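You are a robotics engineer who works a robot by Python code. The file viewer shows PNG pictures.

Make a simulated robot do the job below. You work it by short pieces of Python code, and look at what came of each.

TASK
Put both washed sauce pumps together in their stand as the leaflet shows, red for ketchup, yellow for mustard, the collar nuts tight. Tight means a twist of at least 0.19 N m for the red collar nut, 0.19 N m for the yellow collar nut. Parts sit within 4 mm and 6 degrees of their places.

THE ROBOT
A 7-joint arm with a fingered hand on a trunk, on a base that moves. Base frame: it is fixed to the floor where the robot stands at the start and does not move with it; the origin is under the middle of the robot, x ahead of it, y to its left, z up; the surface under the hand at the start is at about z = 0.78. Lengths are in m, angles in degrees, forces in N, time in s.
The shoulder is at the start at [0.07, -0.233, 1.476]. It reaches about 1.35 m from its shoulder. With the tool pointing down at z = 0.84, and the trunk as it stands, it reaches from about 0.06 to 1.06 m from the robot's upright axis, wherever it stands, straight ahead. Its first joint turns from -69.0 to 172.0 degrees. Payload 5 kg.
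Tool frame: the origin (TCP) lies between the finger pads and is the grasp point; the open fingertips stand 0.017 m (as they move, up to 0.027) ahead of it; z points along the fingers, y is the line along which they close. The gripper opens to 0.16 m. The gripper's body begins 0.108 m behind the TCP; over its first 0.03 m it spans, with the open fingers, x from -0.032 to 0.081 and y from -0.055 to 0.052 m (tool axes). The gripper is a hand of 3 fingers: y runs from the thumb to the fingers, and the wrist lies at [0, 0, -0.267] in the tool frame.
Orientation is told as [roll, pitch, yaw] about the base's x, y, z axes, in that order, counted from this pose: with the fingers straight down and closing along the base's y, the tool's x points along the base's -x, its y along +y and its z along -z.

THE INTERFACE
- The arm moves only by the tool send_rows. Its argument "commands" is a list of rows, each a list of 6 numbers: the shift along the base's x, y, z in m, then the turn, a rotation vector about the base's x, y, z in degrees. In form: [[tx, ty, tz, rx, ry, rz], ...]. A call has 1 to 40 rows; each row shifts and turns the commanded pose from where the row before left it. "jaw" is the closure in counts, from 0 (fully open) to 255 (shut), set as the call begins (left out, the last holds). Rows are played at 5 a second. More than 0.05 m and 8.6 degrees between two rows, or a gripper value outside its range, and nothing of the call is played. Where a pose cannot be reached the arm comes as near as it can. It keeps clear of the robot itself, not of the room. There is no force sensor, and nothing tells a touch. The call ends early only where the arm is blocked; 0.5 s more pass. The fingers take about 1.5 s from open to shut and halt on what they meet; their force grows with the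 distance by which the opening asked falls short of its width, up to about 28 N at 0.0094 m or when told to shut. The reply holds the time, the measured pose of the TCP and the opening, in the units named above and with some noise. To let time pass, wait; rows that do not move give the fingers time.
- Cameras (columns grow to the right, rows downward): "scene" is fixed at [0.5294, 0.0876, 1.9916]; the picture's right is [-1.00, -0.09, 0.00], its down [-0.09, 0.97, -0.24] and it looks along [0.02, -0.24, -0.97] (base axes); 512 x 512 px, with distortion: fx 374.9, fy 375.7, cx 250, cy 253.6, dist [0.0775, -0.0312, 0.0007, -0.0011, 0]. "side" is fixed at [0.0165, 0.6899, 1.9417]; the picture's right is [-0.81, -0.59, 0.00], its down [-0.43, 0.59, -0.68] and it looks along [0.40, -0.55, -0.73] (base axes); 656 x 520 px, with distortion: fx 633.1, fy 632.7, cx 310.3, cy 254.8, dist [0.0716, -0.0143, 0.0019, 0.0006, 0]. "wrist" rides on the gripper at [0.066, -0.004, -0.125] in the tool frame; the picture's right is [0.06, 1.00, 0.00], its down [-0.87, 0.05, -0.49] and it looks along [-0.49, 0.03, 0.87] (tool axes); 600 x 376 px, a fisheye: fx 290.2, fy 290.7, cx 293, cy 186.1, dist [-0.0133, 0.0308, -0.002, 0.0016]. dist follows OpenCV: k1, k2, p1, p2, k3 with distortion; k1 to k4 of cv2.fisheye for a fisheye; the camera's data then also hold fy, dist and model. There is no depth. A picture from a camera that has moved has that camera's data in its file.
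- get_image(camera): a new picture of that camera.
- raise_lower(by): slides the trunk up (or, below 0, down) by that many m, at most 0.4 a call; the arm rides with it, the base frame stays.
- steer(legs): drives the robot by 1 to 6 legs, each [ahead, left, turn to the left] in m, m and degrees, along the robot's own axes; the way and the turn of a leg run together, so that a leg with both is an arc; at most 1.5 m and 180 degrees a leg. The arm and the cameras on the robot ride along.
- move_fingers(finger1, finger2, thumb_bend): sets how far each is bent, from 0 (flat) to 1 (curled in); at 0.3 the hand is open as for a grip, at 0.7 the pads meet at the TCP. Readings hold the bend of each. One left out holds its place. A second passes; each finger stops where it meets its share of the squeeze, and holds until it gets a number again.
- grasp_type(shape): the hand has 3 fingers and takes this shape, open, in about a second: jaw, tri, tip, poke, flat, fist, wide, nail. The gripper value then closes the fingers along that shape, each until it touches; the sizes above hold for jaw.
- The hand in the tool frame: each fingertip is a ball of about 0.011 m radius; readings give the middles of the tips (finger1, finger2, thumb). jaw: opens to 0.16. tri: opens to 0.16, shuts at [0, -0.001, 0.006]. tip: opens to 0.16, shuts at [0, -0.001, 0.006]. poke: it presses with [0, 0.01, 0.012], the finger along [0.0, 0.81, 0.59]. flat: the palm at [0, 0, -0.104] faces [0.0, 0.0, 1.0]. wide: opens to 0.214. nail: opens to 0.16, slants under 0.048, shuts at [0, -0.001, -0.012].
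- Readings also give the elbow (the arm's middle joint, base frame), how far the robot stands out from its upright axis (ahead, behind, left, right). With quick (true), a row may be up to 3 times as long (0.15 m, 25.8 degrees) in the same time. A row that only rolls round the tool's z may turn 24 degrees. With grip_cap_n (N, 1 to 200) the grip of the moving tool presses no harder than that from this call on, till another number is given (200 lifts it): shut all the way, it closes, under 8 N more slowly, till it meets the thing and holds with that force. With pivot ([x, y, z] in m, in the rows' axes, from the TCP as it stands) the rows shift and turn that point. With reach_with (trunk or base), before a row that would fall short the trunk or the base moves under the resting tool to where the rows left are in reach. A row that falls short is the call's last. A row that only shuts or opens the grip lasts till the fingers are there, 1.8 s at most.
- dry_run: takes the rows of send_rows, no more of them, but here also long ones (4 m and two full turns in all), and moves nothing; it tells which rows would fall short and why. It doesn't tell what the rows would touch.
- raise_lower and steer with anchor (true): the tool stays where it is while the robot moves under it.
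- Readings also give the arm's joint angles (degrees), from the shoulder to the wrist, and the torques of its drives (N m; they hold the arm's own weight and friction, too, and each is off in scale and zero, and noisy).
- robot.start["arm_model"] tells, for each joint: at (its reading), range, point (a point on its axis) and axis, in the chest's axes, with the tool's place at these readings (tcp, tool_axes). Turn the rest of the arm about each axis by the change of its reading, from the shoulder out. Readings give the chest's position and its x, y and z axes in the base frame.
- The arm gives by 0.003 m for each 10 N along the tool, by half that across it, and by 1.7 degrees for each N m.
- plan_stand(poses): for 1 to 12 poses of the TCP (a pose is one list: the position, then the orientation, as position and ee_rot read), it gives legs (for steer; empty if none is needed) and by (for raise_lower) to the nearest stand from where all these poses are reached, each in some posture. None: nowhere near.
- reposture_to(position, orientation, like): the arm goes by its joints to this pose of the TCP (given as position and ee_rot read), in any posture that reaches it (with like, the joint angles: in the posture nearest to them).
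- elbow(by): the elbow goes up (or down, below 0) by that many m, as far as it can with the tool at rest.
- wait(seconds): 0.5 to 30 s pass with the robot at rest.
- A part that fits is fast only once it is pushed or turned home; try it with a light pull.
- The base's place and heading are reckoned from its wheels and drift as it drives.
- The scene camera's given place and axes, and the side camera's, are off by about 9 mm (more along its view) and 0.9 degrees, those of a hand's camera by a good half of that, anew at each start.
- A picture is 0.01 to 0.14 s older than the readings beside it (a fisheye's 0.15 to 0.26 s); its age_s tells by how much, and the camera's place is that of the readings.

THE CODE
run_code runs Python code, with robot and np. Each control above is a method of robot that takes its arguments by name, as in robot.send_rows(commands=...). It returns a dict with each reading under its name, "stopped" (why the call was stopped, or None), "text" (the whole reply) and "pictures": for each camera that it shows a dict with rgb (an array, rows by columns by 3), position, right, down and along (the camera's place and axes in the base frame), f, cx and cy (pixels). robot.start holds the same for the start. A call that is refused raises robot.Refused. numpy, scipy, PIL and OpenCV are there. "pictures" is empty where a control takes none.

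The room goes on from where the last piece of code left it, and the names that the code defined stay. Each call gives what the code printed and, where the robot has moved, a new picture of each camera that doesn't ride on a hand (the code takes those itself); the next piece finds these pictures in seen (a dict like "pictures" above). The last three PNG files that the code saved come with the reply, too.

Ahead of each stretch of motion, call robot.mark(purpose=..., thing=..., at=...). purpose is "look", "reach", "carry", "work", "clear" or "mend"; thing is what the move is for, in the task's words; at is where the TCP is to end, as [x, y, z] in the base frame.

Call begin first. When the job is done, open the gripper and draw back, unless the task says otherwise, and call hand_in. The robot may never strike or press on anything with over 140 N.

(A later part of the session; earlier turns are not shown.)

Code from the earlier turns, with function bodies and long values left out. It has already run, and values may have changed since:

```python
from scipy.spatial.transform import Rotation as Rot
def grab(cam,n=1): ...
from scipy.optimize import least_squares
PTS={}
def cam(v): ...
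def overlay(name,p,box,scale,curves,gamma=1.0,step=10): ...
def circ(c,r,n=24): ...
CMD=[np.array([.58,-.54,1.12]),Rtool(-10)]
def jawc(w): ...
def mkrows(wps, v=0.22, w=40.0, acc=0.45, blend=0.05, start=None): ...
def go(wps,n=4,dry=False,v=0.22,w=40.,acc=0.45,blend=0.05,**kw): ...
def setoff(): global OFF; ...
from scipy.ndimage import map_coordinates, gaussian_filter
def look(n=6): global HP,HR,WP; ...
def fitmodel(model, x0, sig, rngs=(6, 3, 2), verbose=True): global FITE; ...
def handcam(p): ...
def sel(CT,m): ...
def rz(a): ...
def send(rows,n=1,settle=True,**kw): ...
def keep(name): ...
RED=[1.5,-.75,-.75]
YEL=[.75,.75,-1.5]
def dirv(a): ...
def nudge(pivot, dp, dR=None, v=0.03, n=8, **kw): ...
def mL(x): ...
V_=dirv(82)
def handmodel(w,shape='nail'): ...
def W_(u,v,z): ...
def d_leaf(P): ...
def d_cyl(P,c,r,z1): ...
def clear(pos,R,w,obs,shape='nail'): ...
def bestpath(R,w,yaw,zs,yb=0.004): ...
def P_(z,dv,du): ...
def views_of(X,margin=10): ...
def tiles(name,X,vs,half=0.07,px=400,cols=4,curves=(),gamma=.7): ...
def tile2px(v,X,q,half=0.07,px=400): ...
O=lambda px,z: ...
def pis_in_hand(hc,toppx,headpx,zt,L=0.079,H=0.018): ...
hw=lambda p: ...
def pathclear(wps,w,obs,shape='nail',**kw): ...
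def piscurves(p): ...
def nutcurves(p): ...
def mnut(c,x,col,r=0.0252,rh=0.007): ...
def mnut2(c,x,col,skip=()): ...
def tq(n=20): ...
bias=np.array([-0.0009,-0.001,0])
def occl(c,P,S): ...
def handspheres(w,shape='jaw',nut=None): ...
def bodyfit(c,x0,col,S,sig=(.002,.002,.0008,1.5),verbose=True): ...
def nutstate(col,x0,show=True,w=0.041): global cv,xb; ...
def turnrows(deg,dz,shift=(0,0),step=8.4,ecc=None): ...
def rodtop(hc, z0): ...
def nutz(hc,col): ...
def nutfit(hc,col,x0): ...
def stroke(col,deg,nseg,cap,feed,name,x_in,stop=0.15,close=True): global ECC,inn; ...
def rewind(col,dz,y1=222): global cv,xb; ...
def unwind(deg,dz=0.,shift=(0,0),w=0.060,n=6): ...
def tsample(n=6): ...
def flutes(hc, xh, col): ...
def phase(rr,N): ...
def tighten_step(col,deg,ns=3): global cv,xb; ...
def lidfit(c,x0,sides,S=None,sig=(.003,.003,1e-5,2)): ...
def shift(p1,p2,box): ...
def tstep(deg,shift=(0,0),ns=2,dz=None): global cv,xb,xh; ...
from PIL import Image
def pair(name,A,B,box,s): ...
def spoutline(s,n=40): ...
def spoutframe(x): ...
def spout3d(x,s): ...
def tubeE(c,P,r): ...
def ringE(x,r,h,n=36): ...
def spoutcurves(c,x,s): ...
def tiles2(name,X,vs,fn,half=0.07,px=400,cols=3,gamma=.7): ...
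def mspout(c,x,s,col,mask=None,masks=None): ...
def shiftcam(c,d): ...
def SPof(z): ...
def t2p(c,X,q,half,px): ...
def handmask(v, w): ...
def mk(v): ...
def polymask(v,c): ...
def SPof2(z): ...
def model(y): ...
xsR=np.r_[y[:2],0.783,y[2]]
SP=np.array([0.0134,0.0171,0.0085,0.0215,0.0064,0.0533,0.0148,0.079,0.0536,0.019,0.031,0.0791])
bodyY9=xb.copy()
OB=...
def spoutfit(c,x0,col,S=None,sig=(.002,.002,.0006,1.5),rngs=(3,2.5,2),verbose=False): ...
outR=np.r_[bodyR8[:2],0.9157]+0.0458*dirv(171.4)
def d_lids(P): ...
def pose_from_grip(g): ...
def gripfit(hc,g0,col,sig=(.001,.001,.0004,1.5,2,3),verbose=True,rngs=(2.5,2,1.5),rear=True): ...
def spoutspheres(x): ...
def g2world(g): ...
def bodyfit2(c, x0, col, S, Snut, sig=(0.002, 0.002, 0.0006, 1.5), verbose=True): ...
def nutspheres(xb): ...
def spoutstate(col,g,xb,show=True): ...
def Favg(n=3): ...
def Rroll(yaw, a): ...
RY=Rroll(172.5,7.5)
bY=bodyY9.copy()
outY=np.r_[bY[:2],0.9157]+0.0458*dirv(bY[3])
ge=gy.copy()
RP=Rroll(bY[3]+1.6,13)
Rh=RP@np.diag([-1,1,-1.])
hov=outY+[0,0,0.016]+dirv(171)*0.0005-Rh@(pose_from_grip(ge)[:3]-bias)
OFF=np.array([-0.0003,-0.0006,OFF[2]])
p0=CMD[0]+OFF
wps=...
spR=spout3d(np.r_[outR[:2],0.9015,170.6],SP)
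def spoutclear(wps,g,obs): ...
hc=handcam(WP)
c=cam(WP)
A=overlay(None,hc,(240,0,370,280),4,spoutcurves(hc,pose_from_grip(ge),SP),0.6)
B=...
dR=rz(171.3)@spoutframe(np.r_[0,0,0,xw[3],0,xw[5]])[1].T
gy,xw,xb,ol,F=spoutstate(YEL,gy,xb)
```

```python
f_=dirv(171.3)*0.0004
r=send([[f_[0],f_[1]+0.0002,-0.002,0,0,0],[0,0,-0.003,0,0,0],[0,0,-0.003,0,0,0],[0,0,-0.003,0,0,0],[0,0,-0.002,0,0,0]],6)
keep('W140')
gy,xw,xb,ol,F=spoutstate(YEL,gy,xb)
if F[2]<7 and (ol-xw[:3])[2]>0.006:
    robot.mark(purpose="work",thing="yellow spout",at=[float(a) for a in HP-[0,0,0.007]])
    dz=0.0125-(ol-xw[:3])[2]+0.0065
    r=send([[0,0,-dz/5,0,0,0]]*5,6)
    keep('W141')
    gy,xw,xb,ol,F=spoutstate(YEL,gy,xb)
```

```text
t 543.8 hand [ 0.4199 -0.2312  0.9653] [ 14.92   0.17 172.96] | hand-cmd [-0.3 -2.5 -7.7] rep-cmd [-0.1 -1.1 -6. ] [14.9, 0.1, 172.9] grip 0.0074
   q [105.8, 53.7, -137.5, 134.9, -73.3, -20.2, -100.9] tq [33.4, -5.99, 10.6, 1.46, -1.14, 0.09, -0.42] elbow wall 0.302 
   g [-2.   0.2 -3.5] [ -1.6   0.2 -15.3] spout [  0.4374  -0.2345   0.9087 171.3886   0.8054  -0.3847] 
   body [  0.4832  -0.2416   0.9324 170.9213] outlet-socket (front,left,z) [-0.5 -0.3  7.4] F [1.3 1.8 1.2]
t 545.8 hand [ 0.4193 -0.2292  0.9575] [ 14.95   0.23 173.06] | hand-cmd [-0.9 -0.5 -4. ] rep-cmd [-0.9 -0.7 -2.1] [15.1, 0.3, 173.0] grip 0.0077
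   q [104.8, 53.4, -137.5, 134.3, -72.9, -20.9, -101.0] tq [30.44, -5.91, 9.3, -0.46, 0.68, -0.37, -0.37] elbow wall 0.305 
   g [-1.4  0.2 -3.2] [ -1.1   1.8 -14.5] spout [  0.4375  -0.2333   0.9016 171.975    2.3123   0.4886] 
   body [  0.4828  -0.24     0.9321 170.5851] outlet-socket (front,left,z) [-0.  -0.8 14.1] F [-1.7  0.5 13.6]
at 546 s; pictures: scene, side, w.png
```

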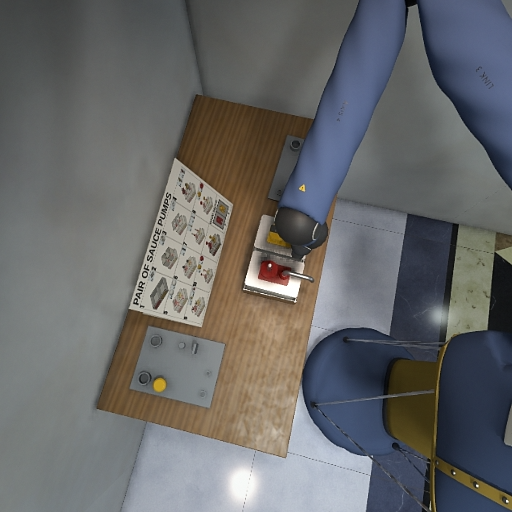

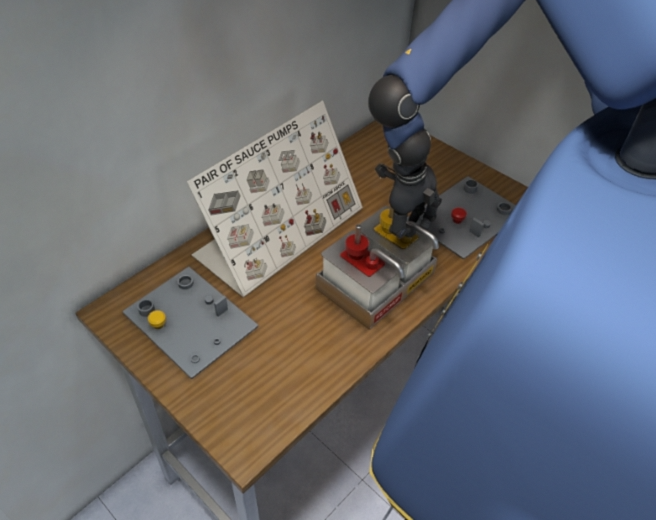

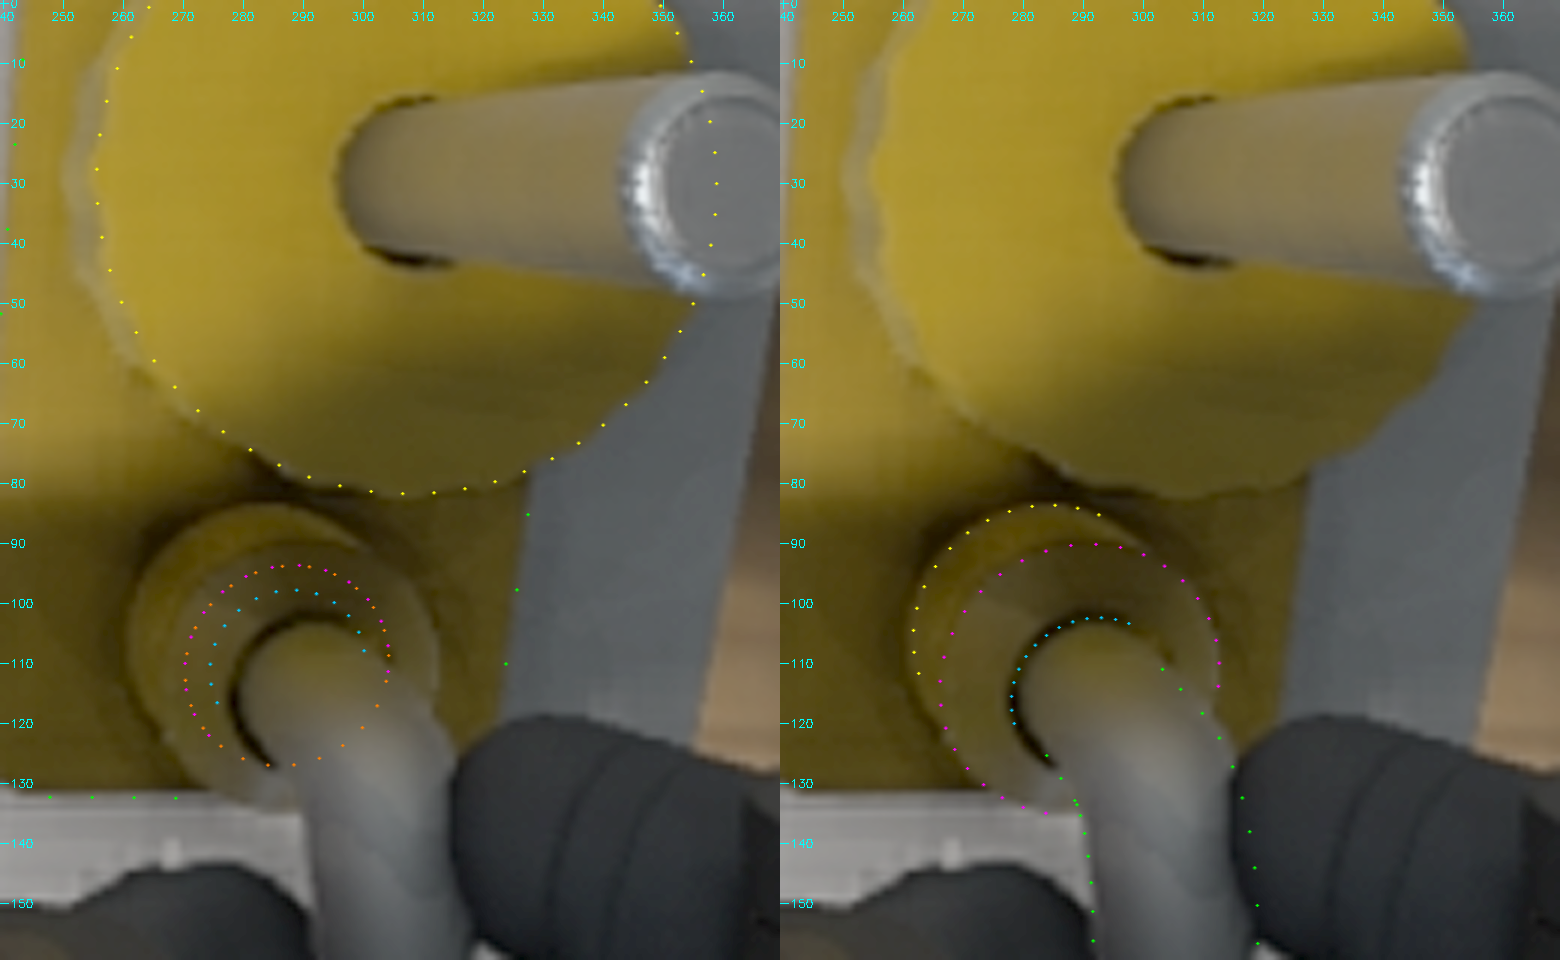

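```python
r=send([[0,0,-0.001,0,0,0]]*2,4)
gy,xw,xb,ol,F=spoutstate(YEL,gy,xb,show=False);keep('W142')
Db=grab('side',6)
r=send([[0,0,0.002,0,0,0],[0,0,0.003,0,0,0],[0,0,0.002,0,0,0],[0,0,0.002,0,0,0]],6)
keep('W143')
gy,xw,xb,ol,F=spoutstate(YEL,gy,xb)
Da=grab('side',6)
print('flange corner shift in the side view',shift(Db,Da,(395,241,410,252)),'rear corner',shift(Db,Da,(370,222,382,236)))
pair('a.png',Db,Da,(355,185,455,270),7)
```

```text
t 546.7 hand [ 0.4194 -0.2292  0.9573] [ 14.98   0.24 173.07] | hand-cmd [-0.8 -0.5 -2.2] rep-cmd [-0.8 -0.6 -0.4] [15.1, 0.3, 173.0] grip 0.0078
   q [104.7, 53.4, -137.5, 134.2, -72.9, -21.0, -101.1] tq [30.21, -7.82, 9.63, -1.19, 0.97, -0.67, -0.38] elbow wall 0.303 
   g [-1.6  0.3 -2.2] [ -1.4   1.6 -14.6] spout [  0.4378  -0.2331   0.9024 171.7601   2.2363   0.419 ] 
   body [  0.4828  -0.2398   0.9319 170.8018] outlet-socket (front,left,z) [ 0.3 -0.5 13.2] F [-3.   0.3 14.9]
t 548.5 hand [ 0.4212 -0.23    0.9623] [ 14.89   0.18 172.99] | hand-cmd [ 0.9 -1.3 -6.1] rep-cmd [ 0.4 -1.8 -5.6] [15.0, 0.2, 173.0] grip 0.0073
   q [105.2, 53.7, -137.3, 134.5, -73.3, -20.5, -101.1] tq [33.02, -6.45, 10.88, 1.17, -1.39, 0.13, -0.35] elbow wall 0.301 
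   g [-1.8 -0.2 -3.4] [ -1.9  -0.2 -14.6] spout [  0.4381  -0.2335   0.9056 171.133    0.4242   0.2616] 
   body [  0.4841  -0.2404   0.935  171.1136] outlet-socket (front,left,z) [-0.8 -0.3 13.1] F [1.5 2.3 0.8]
flange corner shift in the side view [ 0.     -0.0138] rear corner [ 0.061  -0.0151]
at 548 s; pictures: scene, side, w.png, a.png
```

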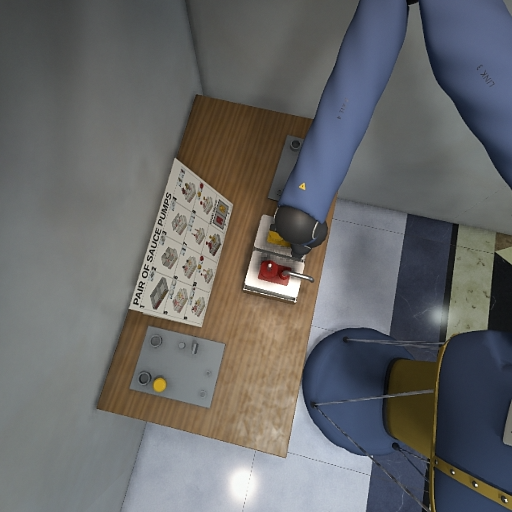

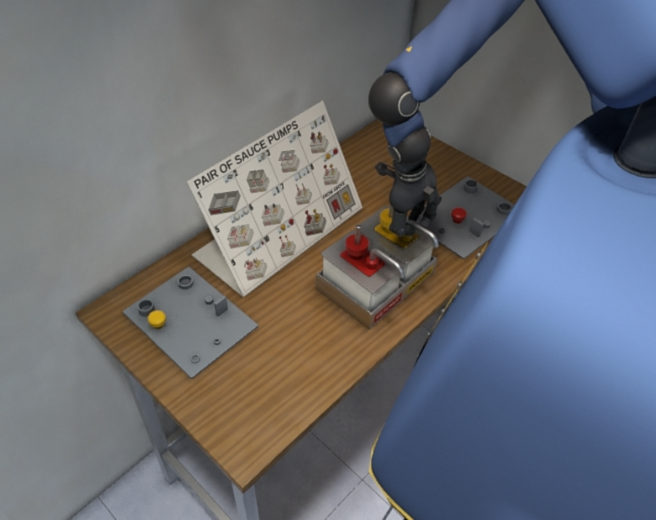

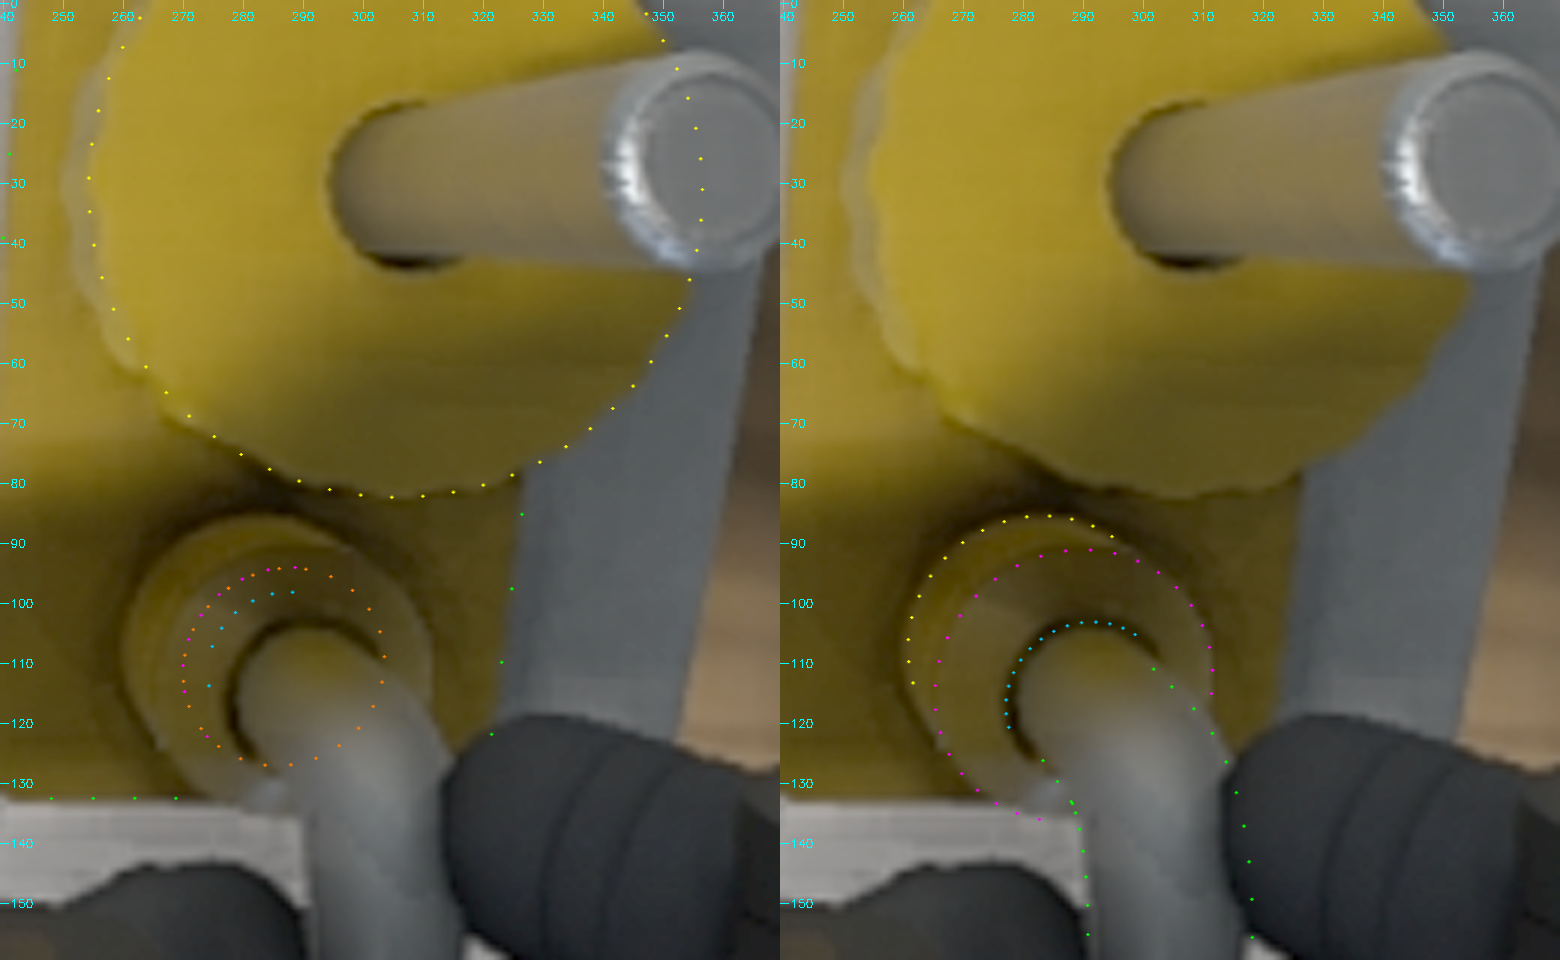

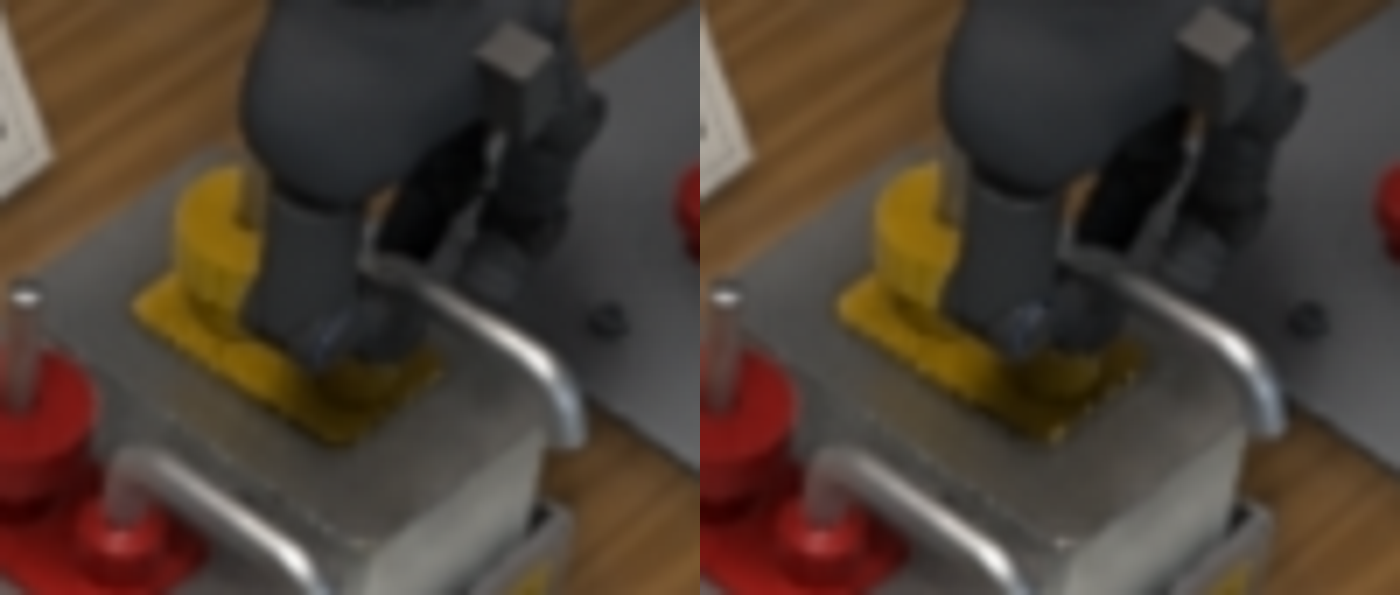

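```python
def shift2(p1,p2,box,chan=(1/3,1/3,1/3)):
    x0,y0,x1,y1=box;A=p1['rgb'].astype(float)@chan;B=p2['rgb'].astype(float)@chan
    Y,X=np.mgrid[y0:y1,x0:x1]
    def f(k): return (k[2]*map_coordinates(B,[Y+k[1],X+k[0]],order=3)+k[3]-A[y0:y1,x0:x1]).ravel()/3
    return least_squares(f,[0.2,-0.2,1,0],loss='soft_l1',diff_step=1e-3,x_scale=[1,1,.1,5]).x[:2].round(2)
print('front',shift2(Db,Da,(395,241,410,252),YEL),'rear',shift2(Db,Da,(370,222,382,236),YEL),'nut',shift2(Db,Da,(376,205,388,220),YEL),'lid corner',shift2(Db,Da,(398,256,414,272)))
print(PTS['r_knob'],PTS['y_knob'])
Kr=np.array([0.411,-0.474,0.80]);Ky=np.array([0.786,0.219,0.80])
print(views_of(Kr));print(views_of(Ky))
tiles('a.png',Kr,['W36','W37','W84','W85','W60','W59','W31','W26','W124'],half=0.04,px=400,cols=3)
tiles('b.png',Ky,[v for v in views_of(Ky)][:12],half=0.04,px=360,cols=4)
```

```text
front [ 0.73 -0.75] rear [ 0.35 -0.12] nut [-0.01 -0.32] lid corner [ 0.01 -0.  ]
[ 0.411  -0.4737  0.8132] [0.7863 0.2195 0.815 ]
['W38', 'W41', 'W40', 'W37', 'W42', 'W39', 'W36', 'W32', 'W125', 'W33', 'W126', 'W85', 'W86', 'W31', 'W84', 'W87', 'W124', 'W72', 'W60', 'W59', 'W71', 'W58', 'W73', 'W27', 'W61', 'W26', 'W56', 'W57', 'W55', 'W70', 'W25', 'W51', 'W83', 'W69', 'W82', 'W119', 'W142', 'W141', 'W143', 'W115', 'W140', 'W68', 'W117', 'W118_1', 'W113', 'W116_0', 'W114_1', 'W81', 'W139', 'W112', 'W138', 'W101_0', 'W4', 'W43', 'W6', 'W24', 'W111', 'W23', 'W110', 'W29', 'W77', 'W0', 'W64', 'W76', 'W1', 'W132', 'W63', 'W131_0', 'W133', 'W131_1', 'W130_1', 'W130_0', 'W75', 'W127', 'W129', 'W30', 'W62', 'W74', 'W128', 'W98', 'W99_1', 'W100', 'W96', 'W97_2', 'W95', 'W92', 'W91', 'W90', 'W28', 'W134', 'W89', 'W88', 'W136', 'W137', 'W49', 'W48', 'W135', 'W50', 'W47', 'W79', 'W78', 'D0', 'D1', 'W80', 'W46', 'W21', 'W20',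 'W22', 'S0', 'S1']
['W53', 'W49', 'W48', 'W50', 'W47', 'W67', 'W54', 'W52', 'W108', 'W137', 'W136', 'W109', 'W66', 'W107', 'W135', 'W46', 'W21', 'W20', 'W22', 'W5', 'W97_0', 'W18', 'W35', 'W65', 'W34', 'W15', 'W17', 'W14', 'W4', 'W6', 'W77', 'W97_1', 'W104', 'W105', 'W106', 'W103', 'W99_0', 'W94', 'W102', 'W101_1', 'W64', 'W76', 'W19', 'W75', 'W63', 'W74', 'W62', 'W120', 'W70', 'W83', 'W12', 'W122', 'W10', 'W82', 'W69', 'D0', 'D1', 'W8b', 'W8', 'W81', 'W68', 'W123', 'W1', 'S0', 'S1', 'W0']
at 548 s; pictures: a.png, b.png
```

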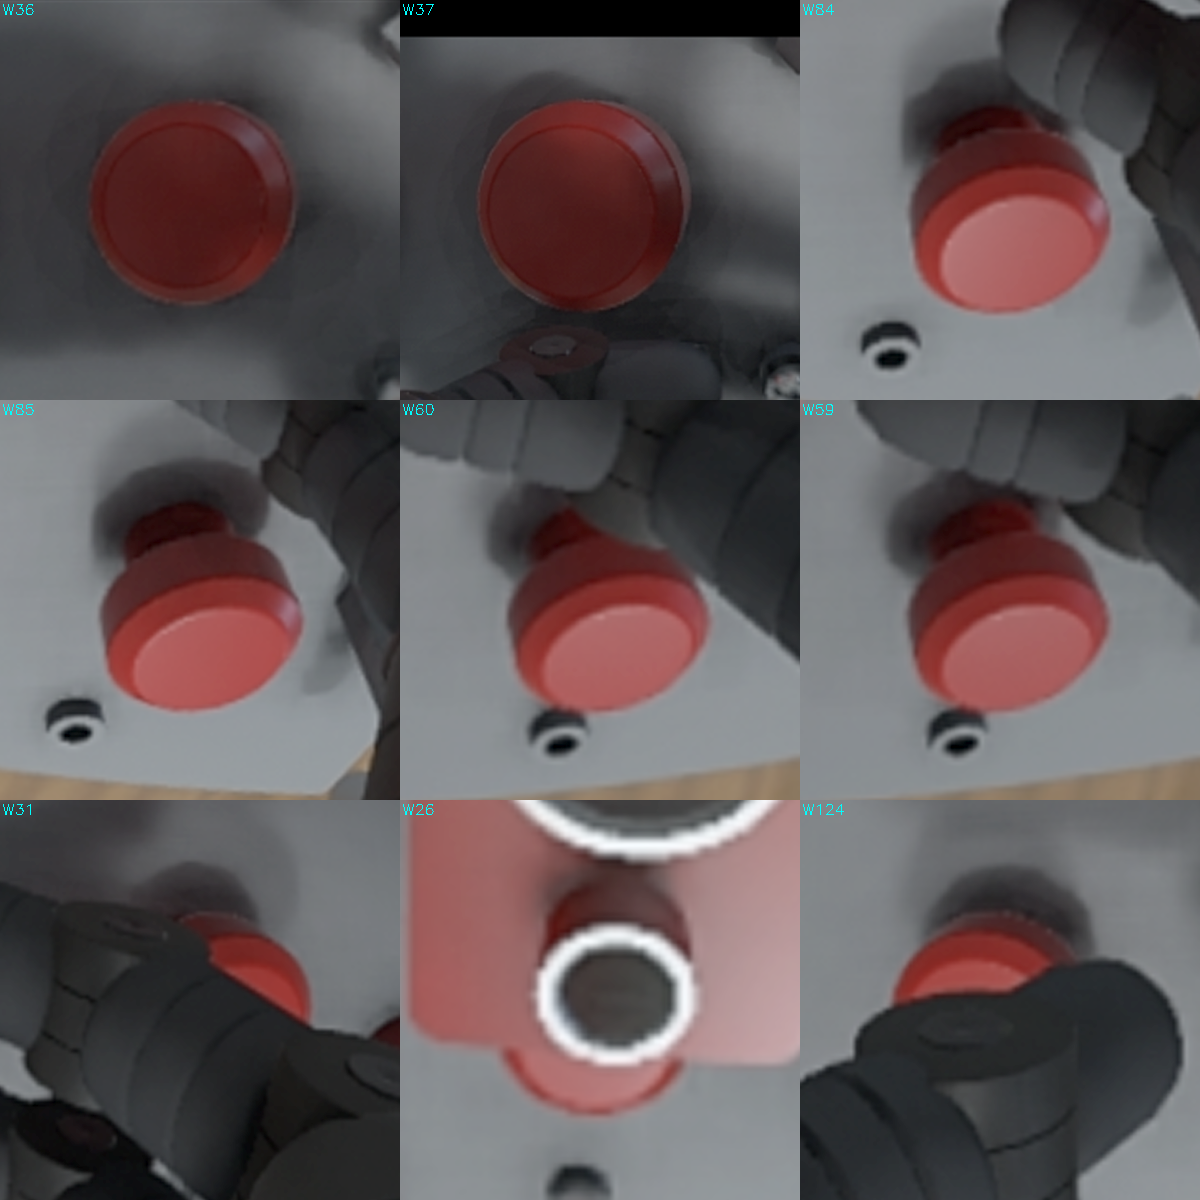

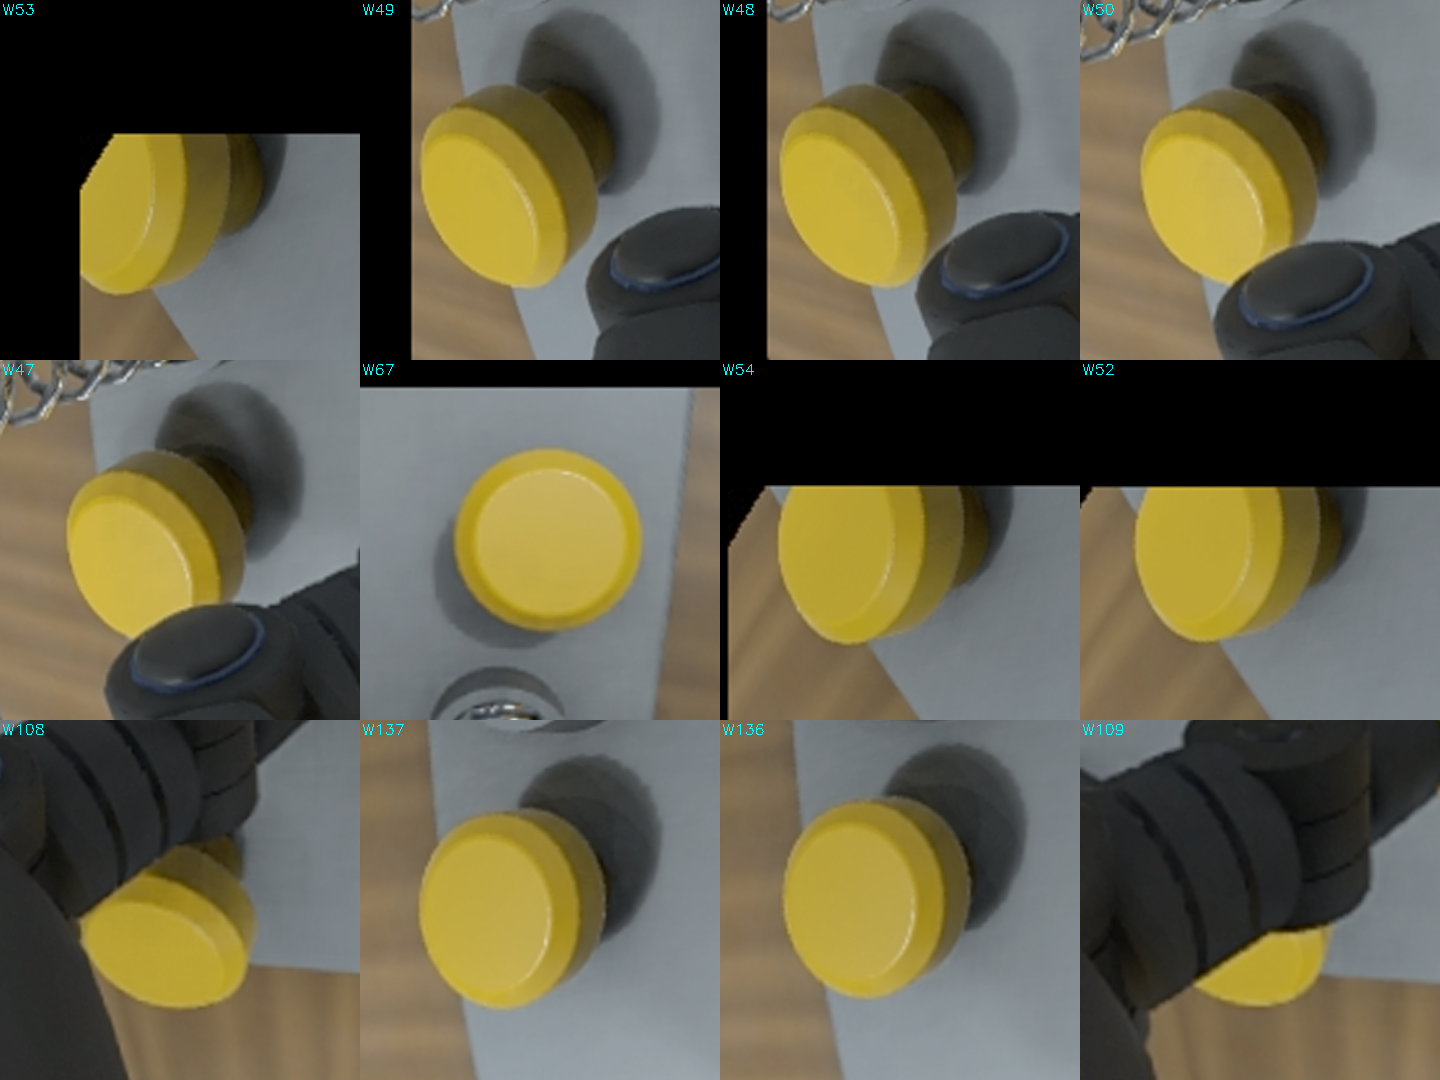

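```python
KN=np.array([0.0105,0.0185,0.015,0.027,0.015,0.031]) # stem r, head r, head bottom, head top edge, top r, top
def krings(x,k,n=36):
    xx=np.r_[x[:3],0,x[3:5]] if len(x)>3 else np.r_[x[:3],0]
    return [ringE(xx,k[0],0,n),ringE(xx,k[1],k[2],n),ringE(xx,k[1],k[3],n),ringE(xx,k[4],k[5],n)]
kY=np.array([0.7863,0.2195,0.783]);kR=np.array([0.411,-0.4737,0.783])
def kc(c):
    x=kY if np.linalg.norm(c['position'][:2]-kY[:2])<0.3 else kR
    return [r_[0] for r_ in krings(x,KN)]
tiles2('a.png',Ky,['W49','W48','W47','W137','W136','W67'],kc,half=0.04,px=450)
tiles2('b.png',Kr,['W84','W85','W59','W36','W37','W38'],kc,half=0.04,px=450)
```

```text
at 548 s; pictures: a.png, t.png, b.png
```

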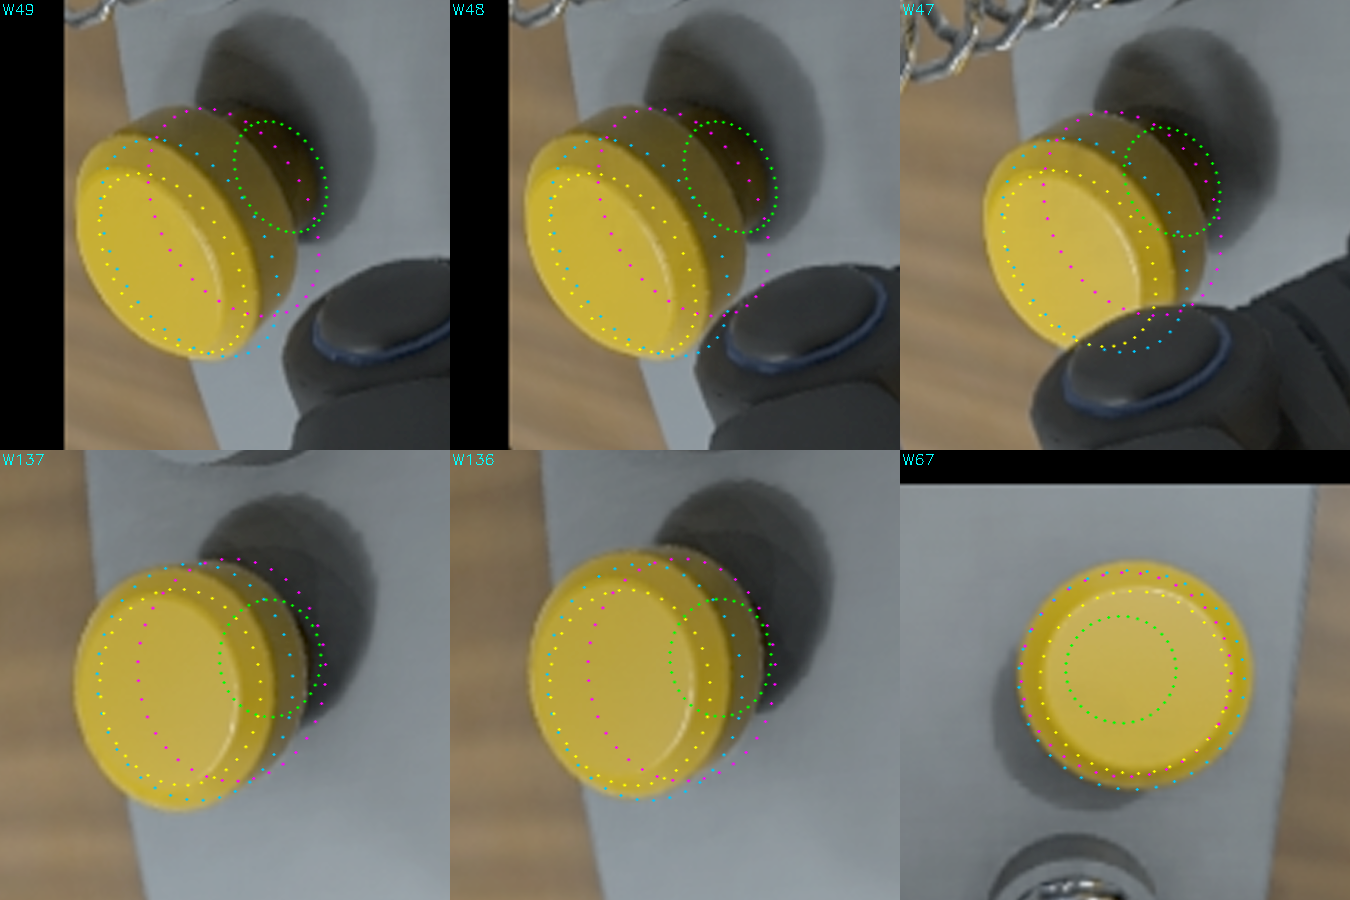

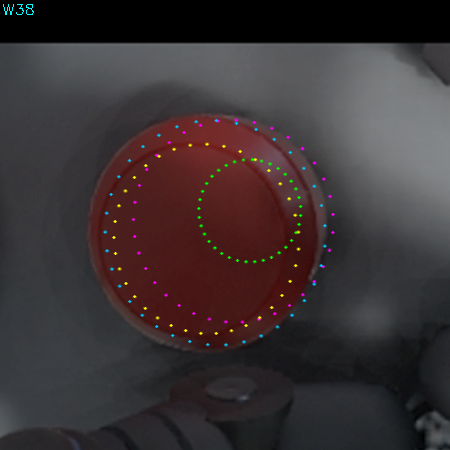

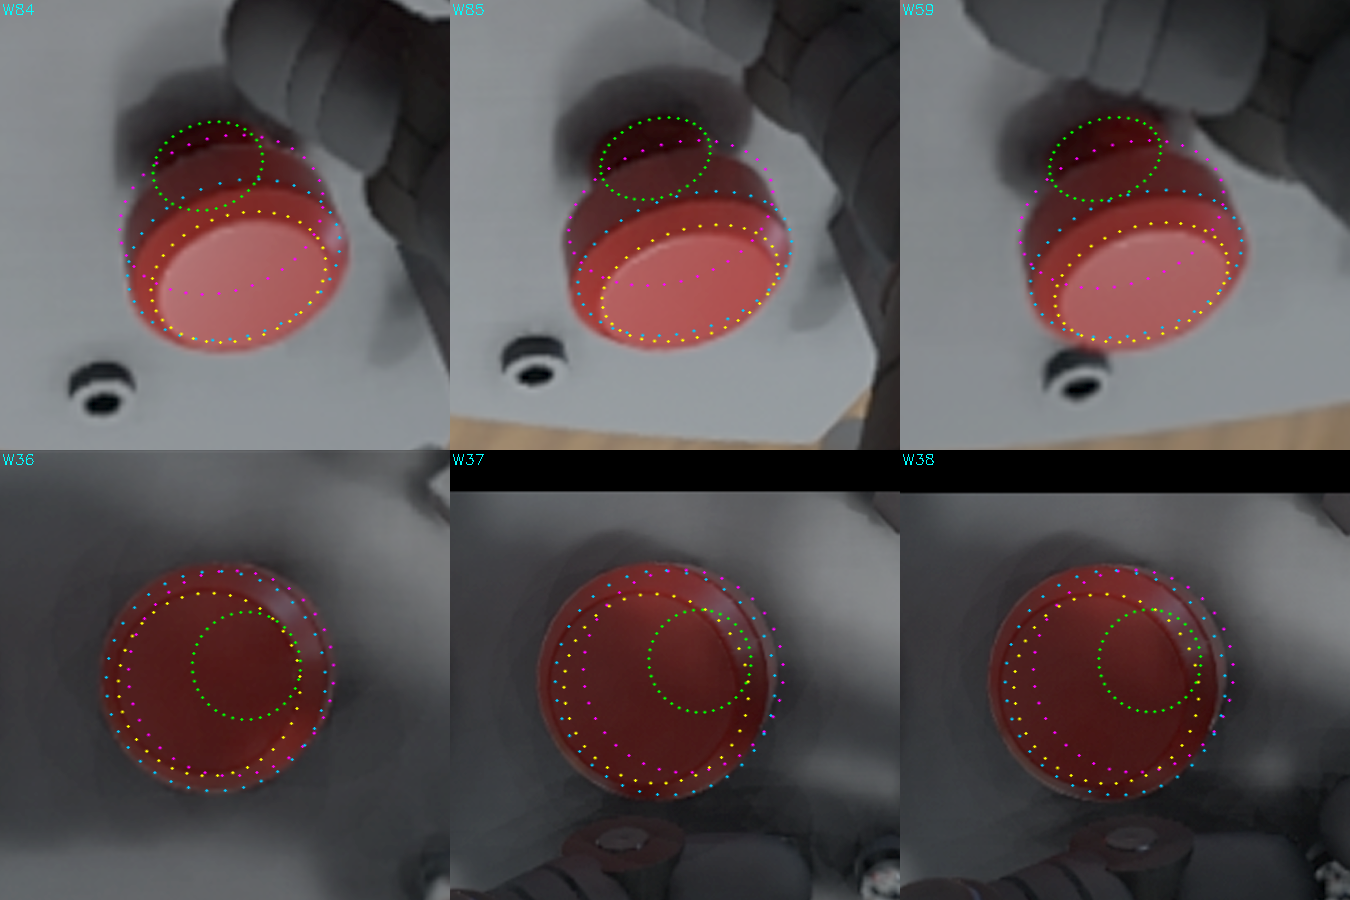

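```python
def mknob(c,x,k,col,masks=None,S=None,stem=True):
    Rr=krings(x,k);d=c['position']-np.array(x[:3])-[0,0,k[3]];a=np.radians(np.arange(36)*10);cs=np.cos(a-np.arctan2(d[1],d[0]));st=np.hypot(d[0],d[1])/d[2]
    if masks is None:
        headS=np.vstack([np.c_[circ(np.array(x[:3])+[0,0,k[2]+0.003],k[1]-0.003,30),np.full(30,0.003)],np.c_[circ(np.array(x[:3])+[0,0,k[2]+0.006],k[1]-0.007,20),np.full(20,0.006)]])
        m=[(cs>0.5)&~occl(c,Rr[0][0],headS)&(st>0.8)&stem,(cs>0.35)&(st>0.35),(cs>-0.3)|(st<0.95),(cs>0)|(st<0.5)]
        if S is not None: m=[a_&~occl(c,r_[0],S) for a_,r_ in zip(m,Rr)]
        return m
    opts=[dict(pol=-1,chan=col,minmag=1.5),dict(pol=0,minmag=1.5),dict(pol=0,minmag=1.5),dict(pol=0,minmag=1.2)]
    return [(c,*sel(r_,m),o) for r_,m,o in zip(Rr,masks,opts) if m.sum()>1]
vsK=[('W49',0),('W47',0),('W137',0),('W136',0),('W67',0),('W84',1),('W85',1),('W59',1),('W36',1),('W37',1)]
camsK=[cam(v) for v,_ in vsK];colK=[YEL,RED]
K0=np.array([0.011,0.0190,0.018,0.0295,0.0148,0.0338])
x0=np.r_[0.7863,0.2205,0.411,-0.4737,K0,np.zeros(3*len(vsK))];sig=np.r_[[.002]*4,[.001,.001,.002,.002,.001,.002],np.tile([.0009,.0009,.0005],len(vsK))]
xk=lambda y,j: np.r_[y[2*j:2*j+2],0.783]
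for it in range(2):
    MK=[mknob(c,xk(x0,j),x0[4:10],colK[j]) for c,(v,j) in zip(camsK,vsK)]
    def model(y):
        out=[]
        for i,(c,(v,j)) in enumerate(zip(camsK,vsK)): out+=mknob(shiftcam(c,y[10+3*i:13+3*i]),xk(y,j),y[4:10],colK[j],MK[i])
        return out
    y=fitmodel(model,x0,sig,rngs=(4,3,2),verbose=False);print(y[:10].round(4),(y[10:].reshape(-1,3)*1000).round(1).tolist());x0=np.r_[y[:10],np.zeros(3*len(vsK))]
KN=y[4:10];kY=xk(y,0);kR=xk(y,1)
tiles2('a.png',Ky,[shiftcam(c,y[10+3*i:13+3*i]) for i,c in enumerate(camsK)][:5],kc,half=0.035,px=450)
tiles2('b.png',Kr,[shiftcam(c,y[10+3*i:13+3*i]) for i,c in enumerate(camsK)][5:],kc,half=0.035,px=450)
```

```text
[ 0.7864  0.2216  0.4106 -0.473   0.0119  0.0189  0.0168  0.0286  0.015   0.0322] [[-0.7, -1.5, 0.2], [0.2, -0.2, 0.1], [0.2, -0.7, -0.7], [-1.8, 1.1, -1.0], [1.0, 1.5, -0.1], [0.6, -0.1, -0.3], [-0.7, -1.2, 0.9], [-0.1, -0.5, 0.2], [1.0, 0.6, -3.6], [-0.3, 1.9, -2.7]]
[ 0.7864  0.2218  0.4106 -0.473   0.0119  0.019   0.0169  0.0287  0.015   0.0321] [[-0.7, -1.1, 0.2], [0.2, -0.0, 0.3], [0.1, -0.5, -0.4], [-1.8, 1.3, -0.8], [0.9, 1.8, -0.1], [0.6, -0.0, -0.2], [-0.7, -1.4, 1.2], [-0.1, -0.4, 0.2], [1.0, 0.7, -3.7], [-0.3, 2.0, -2.2]]
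at 548 s; pictures: a.png, t.png, b.png
```

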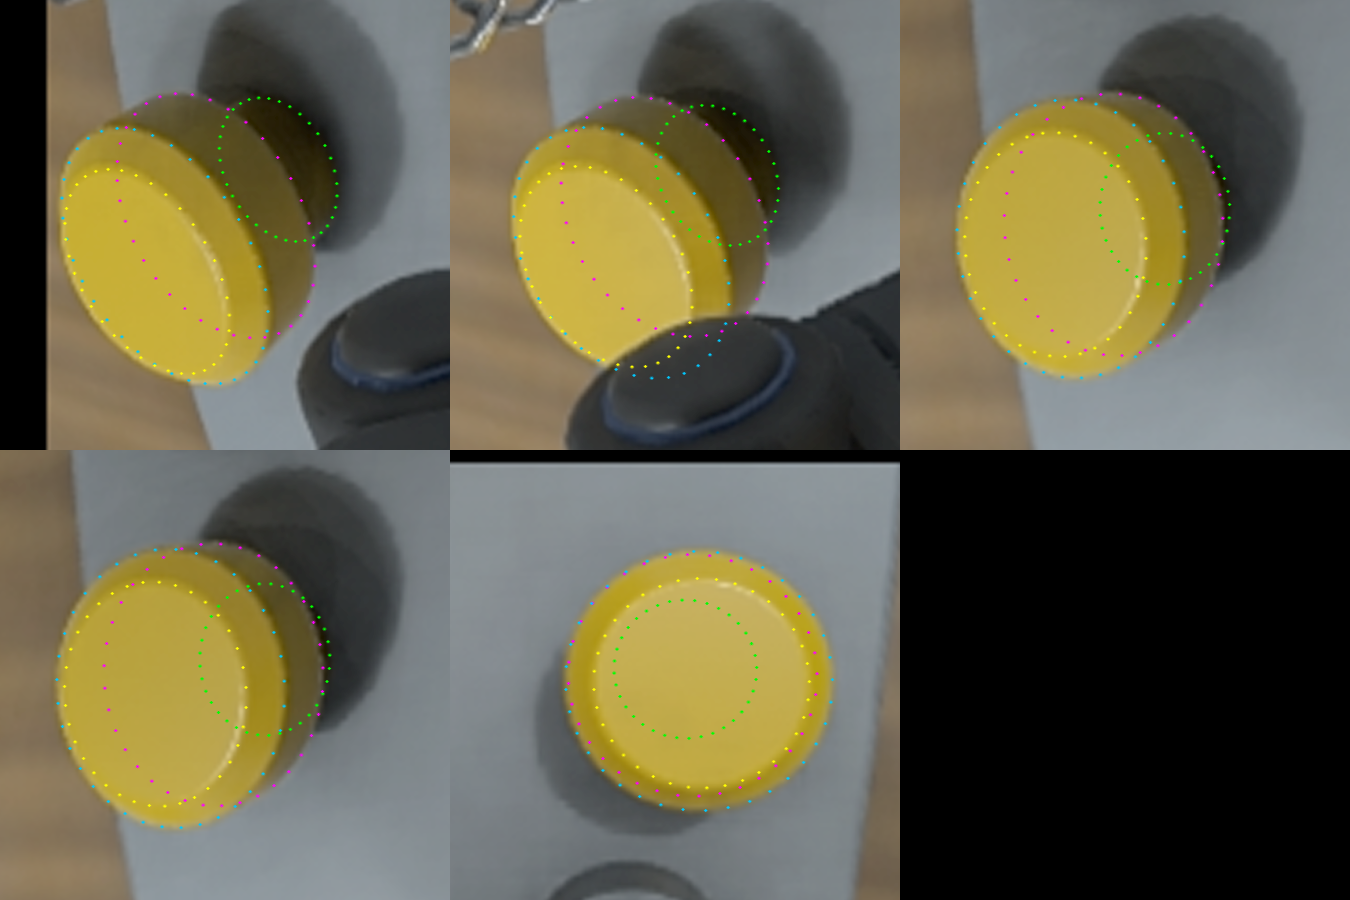

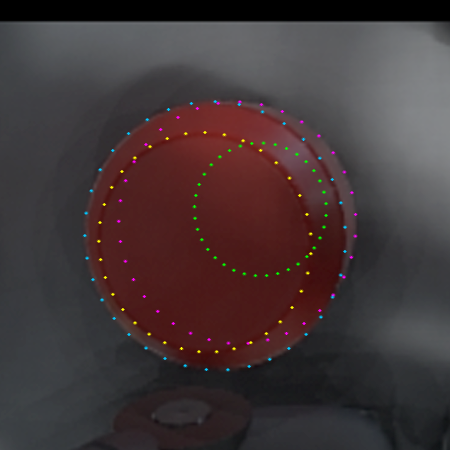

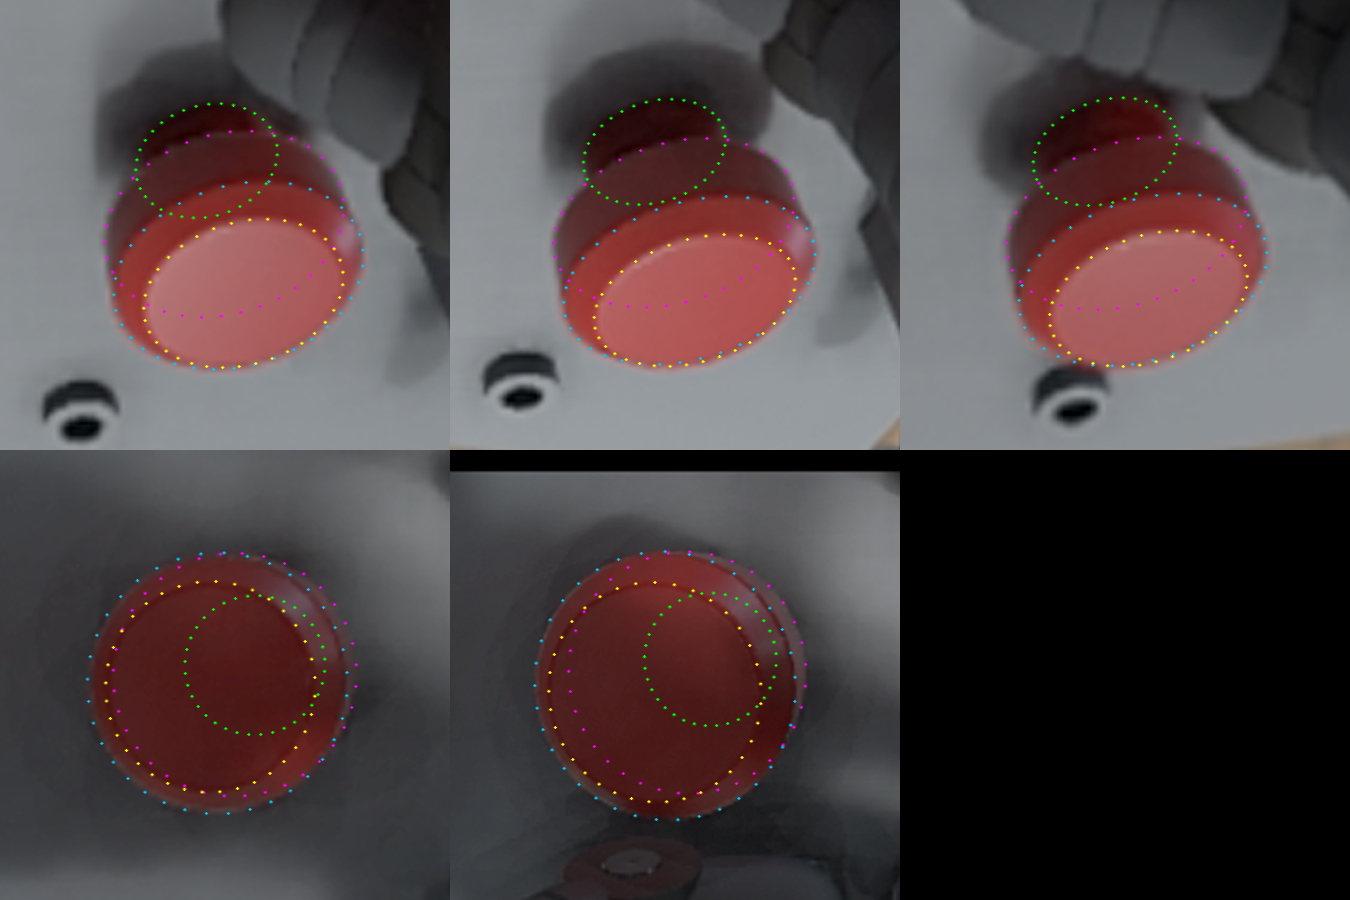

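```python
KN=np.array([0.0116,0.0190,0.0171,0.0289,0.015,0.0324])
r=send([[0,0,-0.002,0,0,0],[0,0,-0.0015,0,0,0]],2,settle=False)
OFF=np.array([-0.0008,-0.001,-0.007]);p0=CMD[0]+OFF
spY=spout3d(np.r_[0.438,-0.2335,0.9015,171.3],SP)
OB['spoutY']=lambda P: np.min(np.linalg.norm(P[:,None]-spY[None],axis=2),axis=1)-0.0065
OB['wallR']=lambda P:d_cyl(P,(xsR[:3]+dirv(78.3)*0.044)[:2],0.016,0.831)
yK=150.
gK=kR+[0,0,0.0295]-rz(yK)@np.array([0,0.0022,0])
wp1=[(p0+[0,0.003,0.025],CMD[1],0.08),(p0+[-0.003,0.003,0.07],Rroll(171,9))]
wp2=[(np.array([0.412,-0.40,1.02]),yK+5),(gK+[0,0,0.11],yK),(gK+[0,0,0.035],yK,0.12)]
print(pathclear(wp1+wp2+[(gK,yK)],0.055,OB,'jaw'))
robot.mark(purpose="clear",thing="yellow spout",at=[float(a) for a in wp1[-1][0]])
rows=np.vstack([np.zeros((2,6)),mkrows([(np.array(x[0])-OFF,)+tuple(x[1:]) for x in wp1])])
r=send(rows,3,settle=False,jaw=jawc(0.055))
keep('W144')
robot.mark(purpose="reach",thing="red knob",at=[float(a) for a in gK])
r=go(wp2,6)
keep('W145')
def knobfit(c,x0,col,S=None,sig=(.002,.002,.0005),rngs=(4,3,2),verbose=True):
    MK=mknob(c,x0,KN,col,S=S);x=fitmodel(lambda x:mknob(c,x,KN,col,MK),x0,sig,rngs=rngs,verbose=verbose);return x,[k[1] for k in mknob(c,x,KN,col,MK)]
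c=cam(WP);xk_,cv=knobfit(c,kR+rz(yK)@bias,RED,handspheres(0.055))
overlay('w.png',c,(220,60,400,220),5.5,cv,0.7)
```

```text
t 549.4 hand [ 0.4198 -0.2303  0.9581] [ 14.93   0.26 172.97] | hand-cmd [-0.4 -1.5 -6.9] rep-cmd [-1.  -0.  -5.1] [15.0, 0.2, 173.0] grip 0.0078
   q [104.8, 53.6, -137.3, 134.3, -73.1, -20.8, -101.1] tq [33.34, -5.52, 11.45, 0.37, -1.04, -0.19, -0.36] elbow wall 0.304 
{'rodY': 42.9, 'nutY': 33.2, 'rodR': 52.7, 'leaf': 175.7, 'lids': 33.1, 'nutR': 53.7, 'spoutR': 33.6, 'spoutY': 20.4, 'wallR': 21.2}
t 552.6 hand [ 0.4166 -0.2258  1.0288] [  9.04   0.18 170.43] | hand-cmd [-0.7  0.  -6.2] rep-cmd [-2.  -0.2 -4.8] [9.1, 0.0, 170.4] grip 0.0544
   q [113.9, 61.1, -135.1, 138.6, -74.7, -12.2, -103.2] tq [29.92, -11.16, 11.35, -0.47, -0.72, -0.02, -0.3] elbow wall 0.253 
t 556.1 hand [ 0.4121 -0.4733  0.8484] [ -0.02  -0.01 149.31] | hand-cmd [-0.4 -3.2 -6.1] rep-cmd [-2.2 -3.5 -5.8] [0.0, -0.1, 149.3] grip 0.0547
   q [99.6, 83.4, -135.5, 107.8, -55.2, -9.6, -133.6] tq [20.03, -6.9, 13.82, -0.42, -0.12, 0.16, -0.39] elbow wall 0.170 
fit [ 0.4103 -0.4721  0.7814] n [14, 31, 24] med res 0.26 sd [0.0001 0.0001 0.0004]
at 556 s; pictures: scene, side, w.png
```

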